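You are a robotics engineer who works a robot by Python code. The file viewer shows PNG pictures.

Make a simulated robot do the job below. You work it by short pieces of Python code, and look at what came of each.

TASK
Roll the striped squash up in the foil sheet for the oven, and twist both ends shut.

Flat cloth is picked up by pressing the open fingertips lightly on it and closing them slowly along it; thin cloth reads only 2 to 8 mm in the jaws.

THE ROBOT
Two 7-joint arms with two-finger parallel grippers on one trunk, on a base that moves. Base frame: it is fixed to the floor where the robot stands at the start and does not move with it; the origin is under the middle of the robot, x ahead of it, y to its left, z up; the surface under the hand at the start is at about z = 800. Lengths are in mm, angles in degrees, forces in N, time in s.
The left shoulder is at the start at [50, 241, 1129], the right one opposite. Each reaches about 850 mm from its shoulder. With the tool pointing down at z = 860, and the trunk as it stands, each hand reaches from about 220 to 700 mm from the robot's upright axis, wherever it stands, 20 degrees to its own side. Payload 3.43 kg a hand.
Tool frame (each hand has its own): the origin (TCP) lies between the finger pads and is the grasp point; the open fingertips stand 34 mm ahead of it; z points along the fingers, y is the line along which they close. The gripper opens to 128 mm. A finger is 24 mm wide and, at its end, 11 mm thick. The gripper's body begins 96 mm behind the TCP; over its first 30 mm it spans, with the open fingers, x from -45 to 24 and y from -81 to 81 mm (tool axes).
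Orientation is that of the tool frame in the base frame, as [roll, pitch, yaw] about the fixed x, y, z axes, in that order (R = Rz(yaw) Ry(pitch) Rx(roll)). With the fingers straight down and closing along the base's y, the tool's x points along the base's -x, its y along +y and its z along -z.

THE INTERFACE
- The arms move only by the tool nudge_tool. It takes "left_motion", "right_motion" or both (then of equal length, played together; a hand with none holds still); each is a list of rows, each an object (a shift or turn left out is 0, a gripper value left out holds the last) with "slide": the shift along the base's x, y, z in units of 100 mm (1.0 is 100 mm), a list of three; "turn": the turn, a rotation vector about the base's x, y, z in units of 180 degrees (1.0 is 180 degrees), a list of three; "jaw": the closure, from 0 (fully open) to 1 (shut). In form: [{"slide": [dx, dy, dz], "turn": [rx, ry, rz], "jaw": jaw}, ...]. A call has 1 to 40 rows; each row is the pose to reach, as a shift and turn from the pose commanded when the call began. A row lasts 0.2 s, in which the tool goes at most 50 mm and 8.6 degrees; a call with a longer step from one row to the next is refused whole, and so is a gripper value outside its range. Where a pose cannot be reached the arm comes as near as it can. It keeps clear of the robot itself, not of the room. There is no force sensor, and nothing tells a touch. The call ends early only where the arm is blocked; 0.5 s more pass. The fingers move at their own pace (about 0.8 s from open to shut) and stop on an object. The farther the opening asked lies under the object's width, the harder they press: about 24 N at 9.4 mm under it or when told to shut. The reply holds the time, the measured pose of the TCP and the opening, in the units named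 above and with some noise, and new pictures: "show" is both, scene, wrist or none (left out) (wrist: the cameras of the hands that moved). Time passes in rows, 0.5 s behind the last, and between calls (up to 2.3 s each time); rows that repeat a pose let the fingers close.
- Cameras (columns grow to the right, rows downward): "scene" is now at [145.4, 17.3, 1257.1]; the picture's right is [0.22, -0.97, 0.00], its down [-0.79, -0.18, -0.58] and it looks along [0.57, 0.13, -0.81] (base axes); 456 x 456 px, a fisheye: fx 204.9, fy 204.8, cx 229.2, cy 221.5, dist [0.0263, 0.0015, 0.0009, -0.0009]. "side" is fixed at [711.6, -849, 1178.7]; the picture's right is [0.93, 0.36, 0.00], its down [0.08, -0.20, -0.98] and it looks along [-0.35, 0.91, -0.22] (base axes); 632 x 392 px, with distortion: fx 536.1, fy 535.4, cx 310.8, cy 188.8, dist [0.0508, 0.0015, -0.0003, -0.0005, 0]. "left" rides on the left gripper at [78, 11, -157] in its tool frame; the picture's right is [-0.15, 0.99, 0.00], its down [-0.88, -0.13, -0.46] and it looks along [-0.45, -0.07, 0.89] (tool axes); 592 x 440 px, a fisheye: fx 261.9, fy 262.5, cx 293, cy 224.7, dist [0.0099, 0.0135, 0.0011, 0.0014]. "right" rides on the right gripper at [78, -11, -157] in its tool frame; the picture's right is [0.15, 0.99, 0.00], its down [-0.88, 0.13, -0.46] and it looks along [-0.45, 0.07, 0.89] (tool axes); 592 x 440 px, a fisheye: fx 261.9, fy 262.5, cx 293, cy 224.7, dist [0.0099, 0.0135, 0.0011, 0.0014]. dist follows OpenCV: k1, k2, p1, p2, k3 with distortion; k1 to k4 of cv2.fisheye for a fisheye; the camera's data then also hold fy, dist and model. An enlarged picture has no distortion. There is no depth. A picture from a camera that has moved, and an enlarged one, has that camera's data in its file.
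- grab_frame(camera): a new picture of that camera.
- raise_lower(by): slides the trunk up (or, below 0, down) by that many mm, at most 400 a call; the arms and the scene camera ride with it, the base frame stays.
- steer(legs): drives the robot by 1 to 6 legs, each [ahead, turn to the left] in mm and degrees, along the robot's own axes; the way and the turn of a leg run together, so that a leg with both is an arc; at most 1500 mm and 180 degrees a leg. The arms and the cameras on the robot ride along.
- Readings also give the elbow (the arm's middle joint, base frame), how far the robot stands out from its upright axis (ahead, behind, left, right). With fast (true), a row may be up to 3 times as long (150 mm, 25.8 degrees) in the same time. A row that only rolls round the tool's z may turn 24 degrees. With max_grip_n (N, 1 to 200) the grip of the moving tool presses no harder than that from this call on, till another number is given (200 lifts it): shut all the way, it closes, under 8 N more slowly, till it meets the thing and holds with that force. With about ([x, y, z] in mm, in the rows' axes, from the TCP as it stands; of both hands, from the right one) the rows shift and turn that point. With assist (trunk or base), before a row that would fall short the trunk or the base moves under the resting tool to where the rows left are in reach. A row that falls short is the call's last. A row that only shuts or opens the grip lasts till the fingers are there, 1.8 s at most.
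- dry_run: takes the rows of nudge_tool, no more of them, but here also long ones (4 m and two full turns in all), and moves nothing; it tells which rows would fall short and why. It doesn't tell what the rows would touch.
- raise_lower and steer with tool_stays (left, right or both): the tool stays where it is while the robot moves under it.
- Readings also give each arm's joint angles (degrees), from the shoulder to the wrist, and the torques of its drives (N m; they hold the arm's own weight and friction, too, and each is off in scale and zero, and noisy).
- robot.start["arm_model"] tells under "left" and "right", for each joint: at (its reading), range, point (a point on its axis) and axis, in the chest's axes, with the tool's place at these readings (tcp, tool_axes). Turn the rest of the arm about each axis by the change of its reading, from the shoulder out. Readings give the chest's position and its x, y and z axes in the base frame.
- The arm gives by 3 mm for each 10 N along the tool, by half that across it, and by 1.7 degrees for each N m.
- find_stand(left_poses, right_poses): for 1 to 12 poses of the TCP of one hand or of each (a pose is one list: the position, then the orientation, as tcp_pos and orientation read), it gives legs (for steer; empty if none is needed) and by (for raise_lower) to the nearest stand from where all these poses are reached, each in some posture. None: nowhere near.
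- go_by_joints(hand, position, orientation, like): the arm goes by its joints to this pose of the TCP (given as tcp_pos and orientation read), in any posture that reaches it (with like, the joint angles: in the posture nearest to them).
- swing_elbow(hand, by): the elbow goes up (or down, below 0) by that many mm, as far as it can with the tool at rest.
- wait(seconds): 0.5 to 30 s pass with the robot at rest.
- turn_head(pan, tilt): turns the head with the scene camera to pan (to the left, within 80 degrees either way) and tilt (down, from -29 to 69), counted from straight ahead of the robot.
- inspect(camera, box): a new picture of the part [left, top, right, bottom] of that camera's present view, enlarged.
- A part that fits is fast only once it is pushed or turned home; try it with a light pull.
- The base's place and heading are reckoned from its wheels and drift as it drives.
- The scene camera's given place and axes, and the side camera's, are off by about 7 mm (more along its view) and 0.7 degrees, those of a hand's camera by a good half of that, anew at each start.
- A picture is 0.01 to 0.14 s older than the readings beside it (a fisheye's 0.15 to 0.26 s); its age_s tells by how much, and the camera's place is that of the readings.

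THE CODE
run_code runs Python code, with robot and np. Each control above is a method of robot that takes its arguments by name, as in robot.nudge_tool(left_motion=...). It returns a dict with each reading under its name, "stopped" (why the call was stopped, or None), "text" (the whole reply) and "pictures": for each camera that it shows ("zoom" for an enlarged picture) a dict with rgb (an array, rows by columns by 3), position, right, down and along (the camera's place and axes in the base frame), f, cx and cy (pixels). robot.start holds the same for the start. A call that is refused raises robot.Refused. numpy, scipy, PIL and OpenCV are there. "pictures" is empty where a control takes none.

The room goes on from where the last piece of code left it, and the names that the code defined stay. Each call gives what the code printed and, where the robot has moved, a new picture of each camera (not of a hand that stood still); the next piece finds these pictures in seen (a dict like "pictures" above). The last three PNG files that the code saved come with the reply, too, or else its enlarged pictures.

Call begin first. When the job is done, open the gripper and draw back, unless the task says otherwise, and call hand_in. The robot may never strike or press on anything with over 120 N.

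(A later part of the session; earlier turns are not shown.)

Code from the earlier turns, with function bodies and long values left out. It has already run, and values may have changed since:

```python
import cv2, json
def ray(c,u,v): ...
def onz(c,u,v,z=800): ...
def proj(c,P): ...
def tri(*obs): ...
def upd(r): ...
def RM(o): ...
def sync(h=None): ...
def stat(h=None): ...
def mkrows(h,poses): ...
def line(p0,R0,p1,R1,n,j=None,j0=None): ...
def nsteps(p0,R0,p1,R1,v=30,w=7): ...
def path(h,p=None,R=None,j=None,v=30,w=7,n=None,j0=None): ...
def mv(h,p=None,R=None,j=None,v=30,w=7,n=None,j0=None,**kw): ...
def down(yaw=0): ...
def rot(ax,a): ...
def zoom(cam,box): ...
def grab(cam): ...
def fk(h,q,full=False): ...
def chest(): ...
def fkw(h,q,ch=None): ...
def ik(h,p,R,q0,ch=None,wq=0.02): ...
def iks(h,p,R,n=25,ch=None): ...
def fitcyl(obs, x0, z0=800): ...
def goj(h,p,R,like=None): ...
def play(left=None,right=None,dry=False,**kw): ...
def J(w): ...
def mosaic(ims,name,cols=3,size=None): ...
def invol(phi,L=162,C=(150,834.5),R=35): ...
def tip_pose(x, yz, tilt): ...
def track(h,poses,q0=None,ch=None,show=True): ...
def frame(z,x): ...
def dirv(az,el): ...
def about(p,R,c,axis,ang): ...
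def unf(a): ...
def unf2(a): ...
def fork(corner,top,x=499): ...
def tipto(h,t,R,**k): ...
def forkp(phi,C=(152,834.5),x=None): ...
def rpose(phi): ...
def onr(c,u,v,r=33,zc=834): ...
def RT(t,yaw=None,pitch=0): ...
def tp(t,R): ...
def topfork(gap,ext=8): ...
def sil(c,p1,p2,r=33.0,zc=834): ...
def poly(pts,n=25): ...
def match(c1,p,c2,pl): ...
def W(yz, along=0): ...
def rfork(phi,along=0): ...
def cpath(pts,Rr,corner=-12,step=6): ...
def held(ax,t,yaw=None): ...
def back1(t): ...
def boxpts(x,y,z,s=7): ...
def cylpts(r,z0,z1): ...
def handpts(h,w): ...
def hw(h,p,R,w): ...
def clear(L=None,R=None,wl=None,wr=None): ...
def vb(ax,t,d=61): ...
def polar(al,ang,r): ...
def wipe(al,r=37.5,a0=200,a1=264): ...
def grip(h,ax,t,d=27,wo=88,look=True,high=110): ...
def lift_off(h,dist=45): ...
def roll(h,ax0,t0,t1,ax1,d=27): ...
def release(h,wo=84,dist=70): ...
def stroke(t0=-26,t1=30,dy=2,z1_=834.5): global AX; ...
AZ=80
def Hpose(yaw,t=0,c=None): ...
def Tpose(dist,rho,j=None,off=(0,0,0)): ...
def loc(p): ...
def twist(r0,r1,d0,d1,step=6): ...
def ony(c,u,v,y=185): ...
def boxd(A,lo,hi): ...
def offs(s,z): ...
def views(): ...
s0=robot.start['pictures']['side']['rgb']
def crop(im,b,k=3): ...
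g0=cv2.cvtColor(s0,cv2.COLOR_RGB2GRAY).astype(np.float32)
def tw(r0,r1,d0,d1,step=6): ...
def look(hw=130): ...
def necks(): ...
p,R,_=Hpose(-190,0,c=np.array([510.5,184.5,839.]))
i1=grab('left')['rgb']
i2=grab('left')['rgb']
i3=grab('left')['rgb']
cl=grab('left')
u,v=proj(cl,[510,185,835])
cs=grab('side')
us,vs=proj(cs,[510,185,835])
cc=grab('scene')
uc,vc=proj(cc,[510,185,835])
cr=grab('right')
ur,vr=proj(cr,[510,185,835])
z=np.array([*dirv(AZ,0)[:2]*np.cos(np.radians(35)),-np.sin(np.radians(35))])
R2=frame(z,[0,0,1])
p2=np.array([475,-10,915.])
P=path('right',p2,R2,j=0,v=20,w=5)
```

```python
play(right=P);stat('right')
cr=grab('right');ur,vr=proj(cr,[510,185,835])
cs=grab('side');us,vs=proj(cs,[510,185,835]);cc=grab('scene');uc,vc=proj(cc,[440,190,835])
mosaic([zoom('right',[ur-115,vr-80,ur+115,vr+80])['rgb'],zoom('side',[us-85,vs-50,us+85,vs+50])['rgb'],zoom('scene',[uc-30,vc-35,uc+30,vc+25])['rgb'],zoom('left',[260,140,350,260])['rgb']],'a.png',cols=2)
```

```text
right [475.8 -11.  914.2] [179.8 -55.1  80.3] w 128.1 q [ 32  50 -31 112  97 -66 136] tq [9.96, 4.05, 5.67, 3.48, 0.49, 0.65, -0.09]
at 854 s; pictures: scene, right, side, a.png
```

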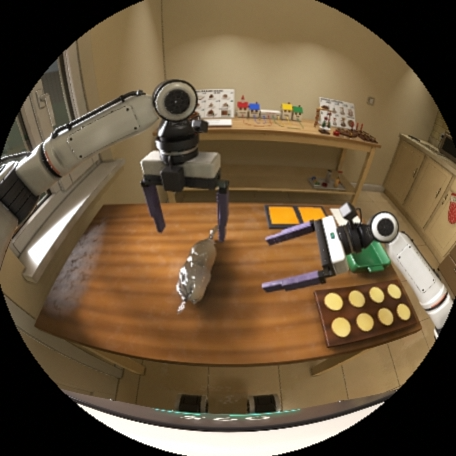

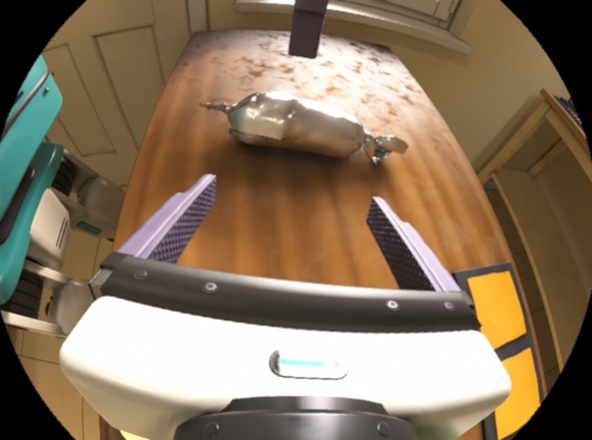

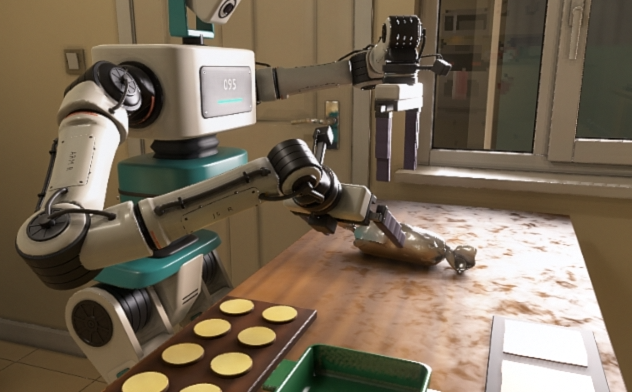

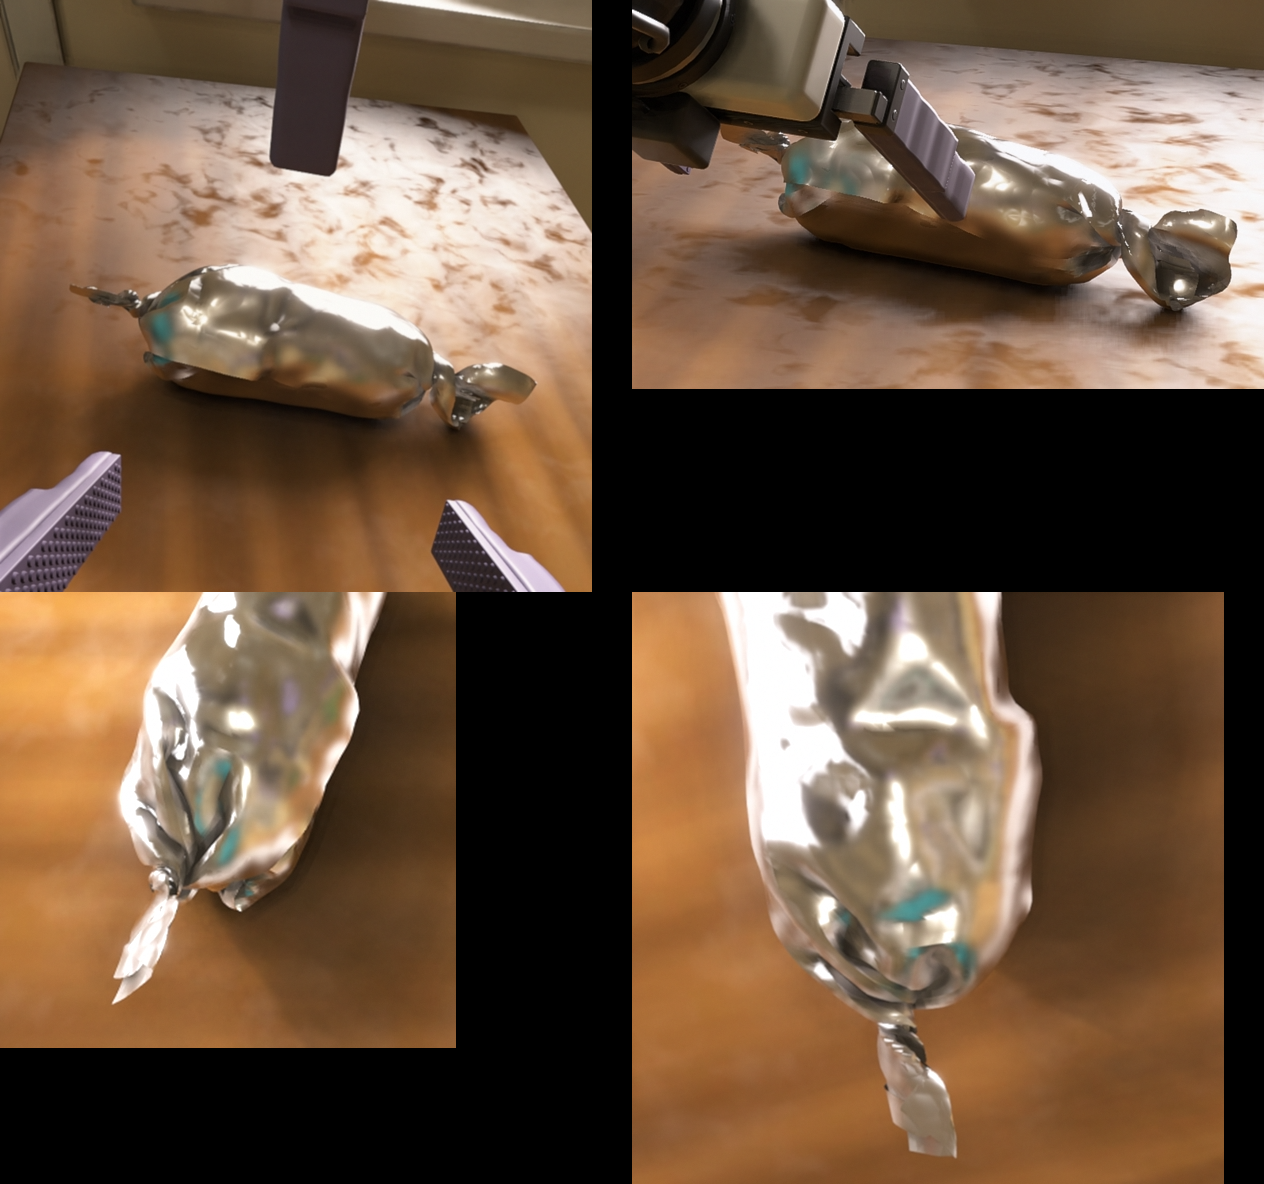

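```python
cl=zoom('left',[230,60,350,260])
# outline of body in left camera at axis height
im=cl['rgb'].copy()
ax=dirv(-10,0);sd=np.array([-ax[1],ax[0],0])
c0=np.array([511,183,835.])
for s in (-34,0,34):
    for q_ in proj(cl,np.array([c0+ax*d+sd*s for d in np.arange(-80,81,10)])): cv2.circle(im,(int(q_[0]),int(q_[1])),1,(255,0,0),-1)
pp=c0-38*ax;pp[2]=853
mv('left',pp+[0,0,90],R,j=J(110),v=20)
mv('left',pp,R,v=12)
mosaic([im,zoom('left',[180,60,420,300])['rgb']],'a.png',cols=2)
```

```text
left [472.5 188.7 941.7] [-179.9   -0.2  -10. ] w 109.7 q [  92   26  -85   99   93  -96 -118] tq [14.23, 1.13, 5.5, 0.46, -0.05, -0.13, 0.01]
left [473.  189.4 852.6] [-179.9   -0.1   -9.9] w 109.7 q [  85   27  -91   99   85  -88 -118] tq [14.01, 0.59, 5.79, 1.28, -0.11, -0.08, 0.04]
at 857 s; pictures: scene, left, side, a.png
```

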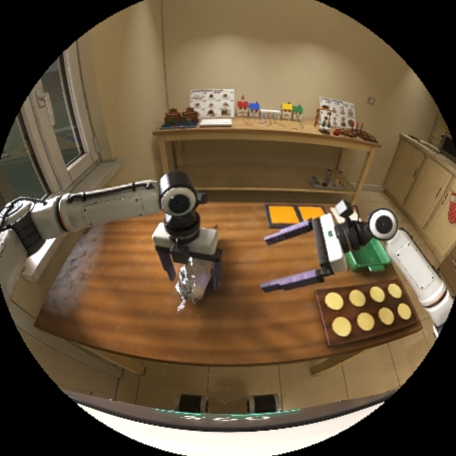

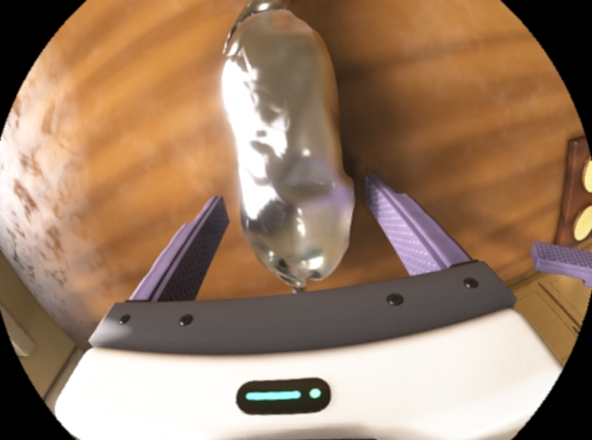

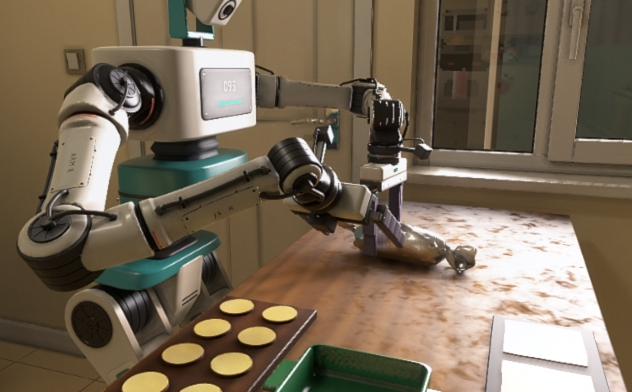

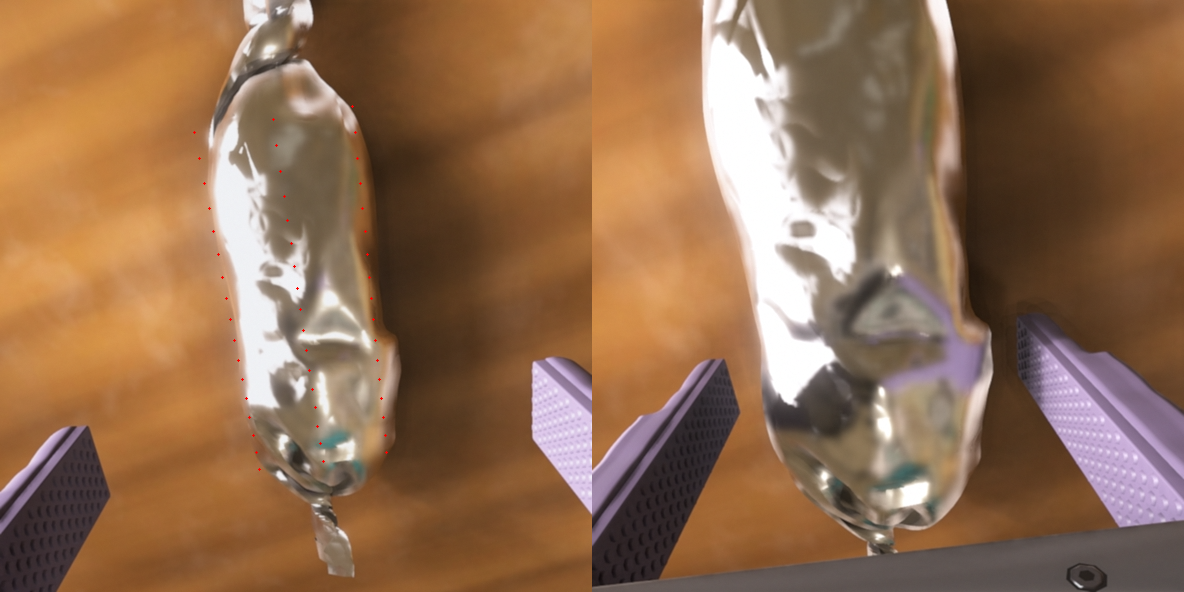

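```python
pp2=pp-1.0*sd
play(left=[(pp2,R,J(w)) for w in (96,86,78,72,67,64)],max_grip_n=8);stat('left')
i1=zoom('left',[180,60,420,300])['rgb']
play(left=[(pp2,R,J(w)) for w in (72,80,92,110,128)])
i2=zoom('left',[180,60,420,300])['rgb']
mv('left',pp2+[0,0,150],R,v=20)
mv('left',np.array([500,185,1010.]),R,v=20)
upd(robot.wait(seconds=3))
cr=grab('right');ur,vr=proj(cr,[510,185,835])
mosaic([i1,i2,zoom('left',[200,15,400,265])['rgb'],zoom('right',[ur-115,vr-80,ur+115,vr+80])['rgb']],'a.png',cols=2)
```

```text
left [473.  189.1 852. ] [-179.9   -0.1   -9.9] w 68.5 q [  85   27  -91   99   85  -88 -118] tq [14.13, 0.84, 5.79, 1.42, -0.06, -0.06, 0.02]
left [ 472.4  188.  1004. ] [-179.9   -0.1   -9.9] w 127.9 q [  97   26  -80   96   98 -102 -118] tq [13.72, 0.28, 5.36, 0.19, -0.12, -0.1, 0.05]
left [ 498.7  184.9 1010.6] [-179.9    0.    -9.9] w 127.9 q [  98   22  -80   88   97 -103 -123] tq [15.2, 1.32, 5.64, 0.59, -0.16, -0.01, 0.09]
at 869 s; pictures: scene, left, side, a.png
```

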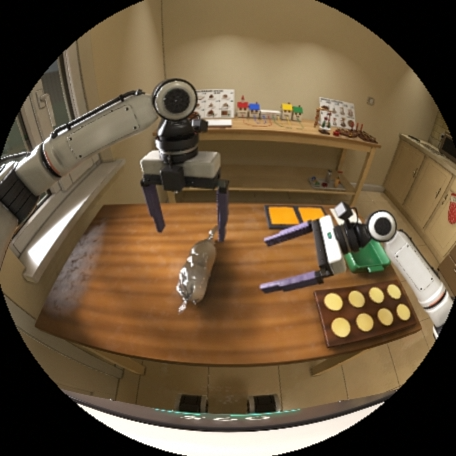

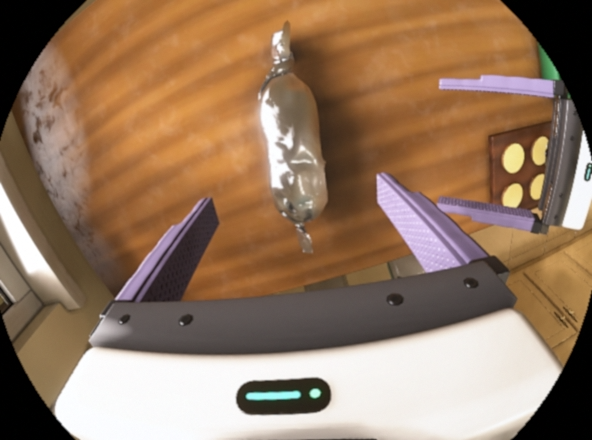

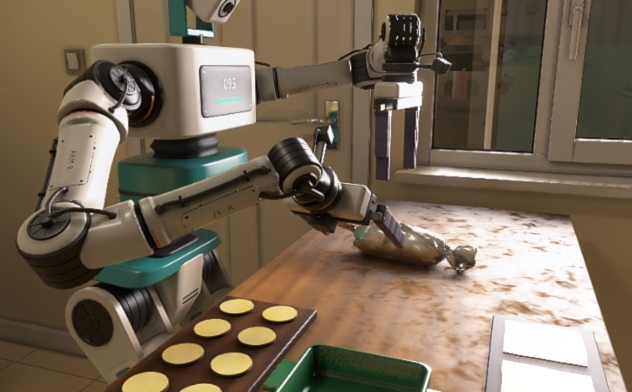

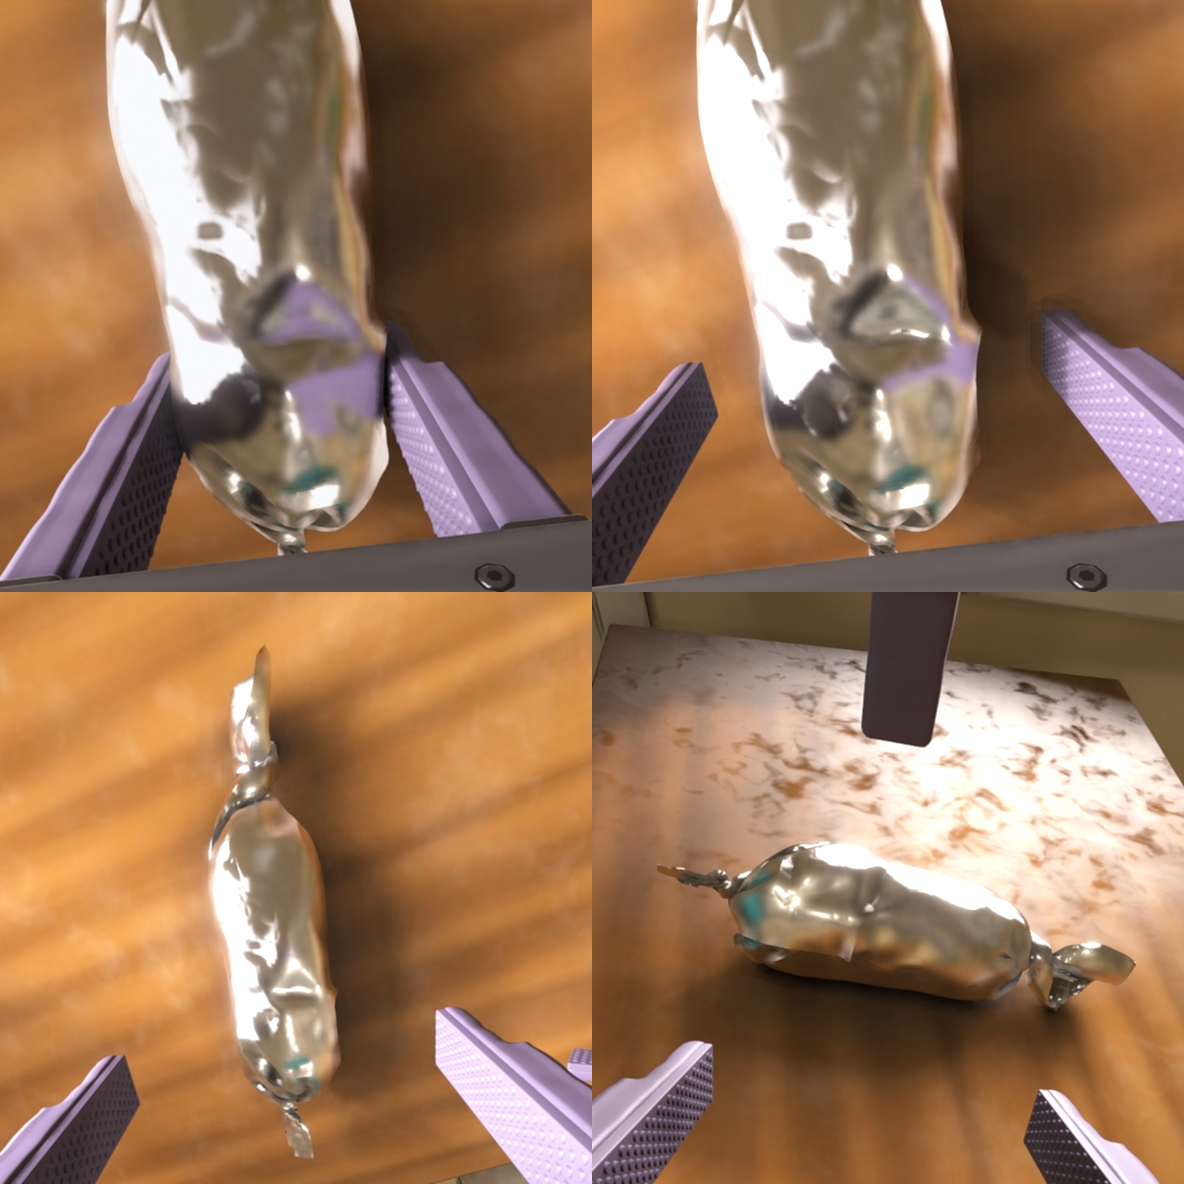

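```python
PR=path('right',[450,-90,1010],R2,v=25);PL=path('left',[450,280,1030],R,v=25)
clear(L=PL,R=PR);track('right',[PR[-1]]);track('left',[PL[-1]])
play(left=PL,right=PR);stat()
cs=grab('side');us,vs=proj(cs,[510,185,835]);a1=zoom('side',[us-85,vs-50,us+85,vs+50])['rgb']
upd(robot.wait(seconds=10))
a2=zoom('side',[us-85,vs-50,us+85,vs+50])['rgb']
s1=grab('side')['rgb']
mosaic([s0,s1,a1,a2],'a.png',cols=2)
g1=cv2.cvtColor(s1,cv2.COLOR_RGB2GRAY).astype(np.float32)
for nm,bb in dict(dish=[270,338,440,392],tray=[120,296,320,392],cheese=[480,308,630,392]).items():
    print(nm,cv2.phaseCorrelate(g0[bb[1]:bb[3],bb[0]:bb[2]].copy(),g1[bb[1]:bb[3],bb[0]:bb[2]].copy()))
```

```text
clearance hands 135, lowest L 980.0 R 901.5
[ 450.  -90. 1010.] [ 32  63 -17 114 114 -75 137] err 0.0 elb [ 176.3 -412.6 1021.7] wr [ 416.5 -280.4 1145.4]
[ 450.  280. 1030.] [  99   41  -77  105  102 -107 -124] err 0.0 elb [ 317.   534.4 1176.7] wr [ 450.1  280.  1266. ]
left [ 450.   280.9 1029.7] [-179.9   -0.1   -9.9] w 127.9 q [ 103   42  -82  105  104 -103 -125] tq [12.73, -0.44, 5.22, -0.29, -0.1, -0.09, 0.04]
right [ 451.   -89.8 1009.1] [179.7 -54.7  80.3] w 128.1 q [ 34  63 -18 114 114 -75 137] tq [8.58, 6.09, 5.34, 1.22, 0.43, 0.79, -0.12]
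dish ((-0.05656411647188975, 0.05209095034555489), 0.9410928860613348)
tray ((-0.27906187434592766, 0.21687585345644322), 0.7647869344552358)
cheese ((0.02949131248574588, 0.006350517552377255), 0.999770469877455)
at 881 s; pictures: scene, right, left, side, a.png
```

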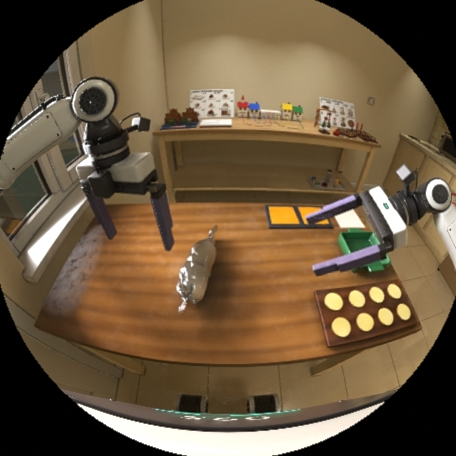

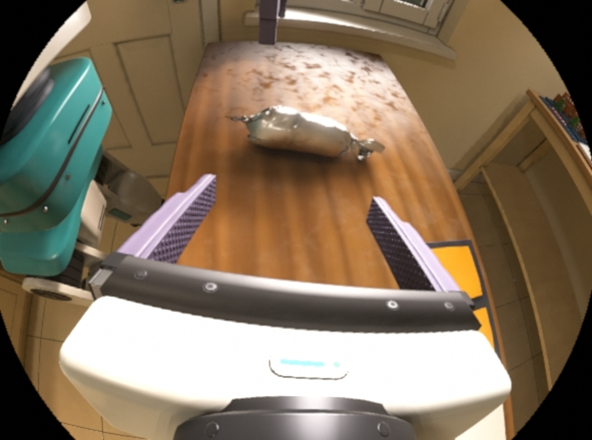

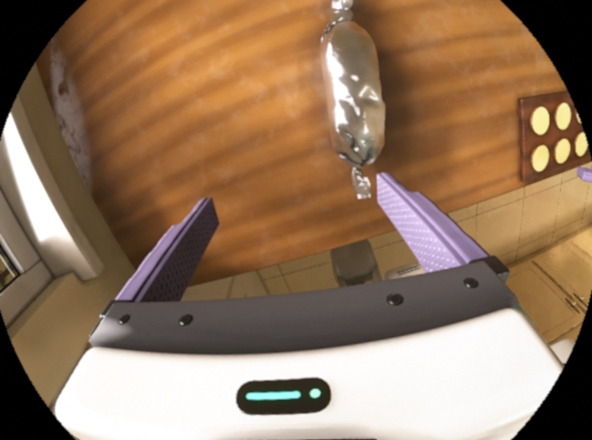

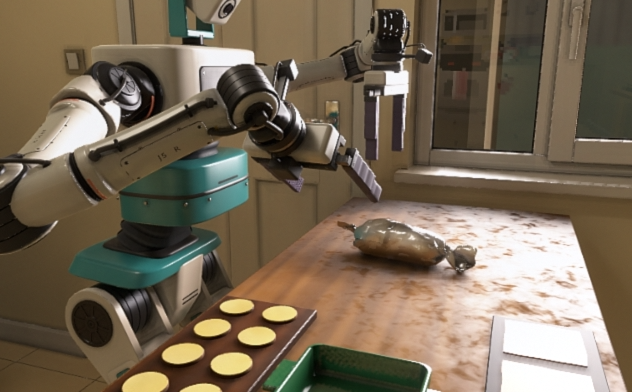

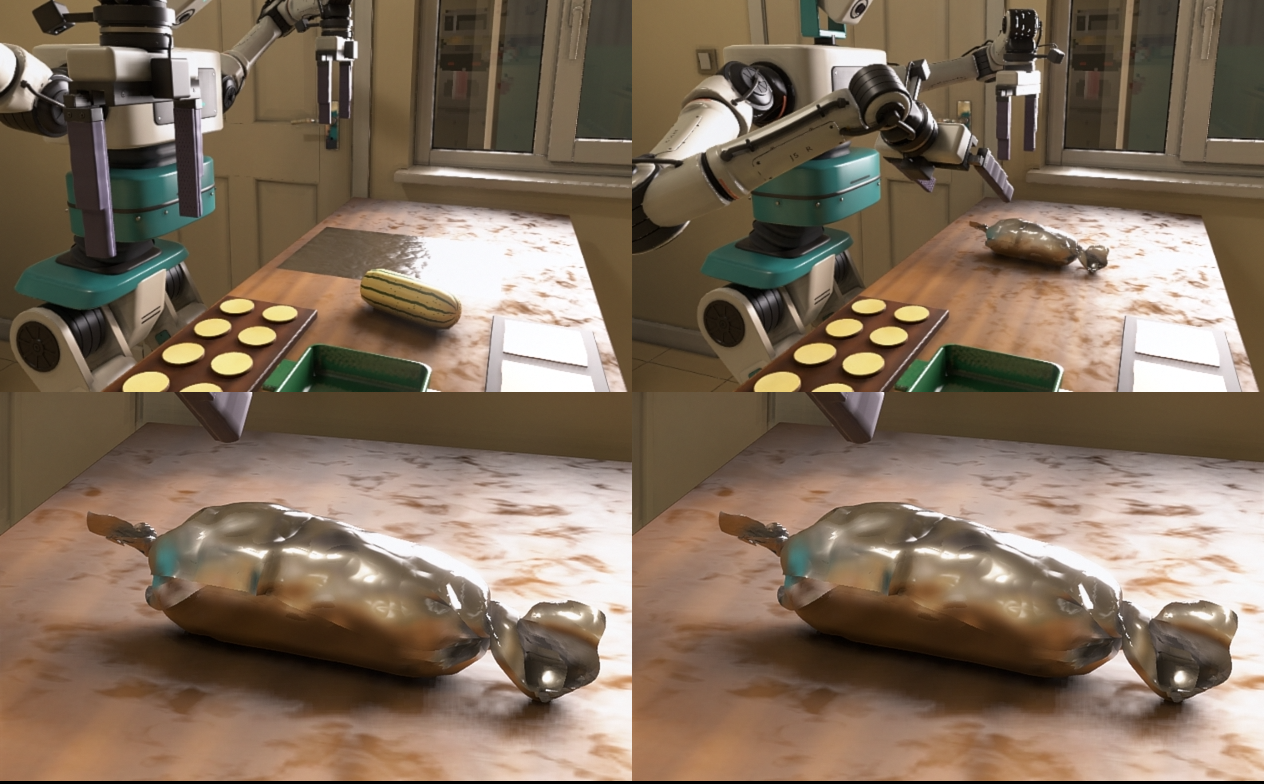

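Request:
hand_in()

```text
Handed in.
```

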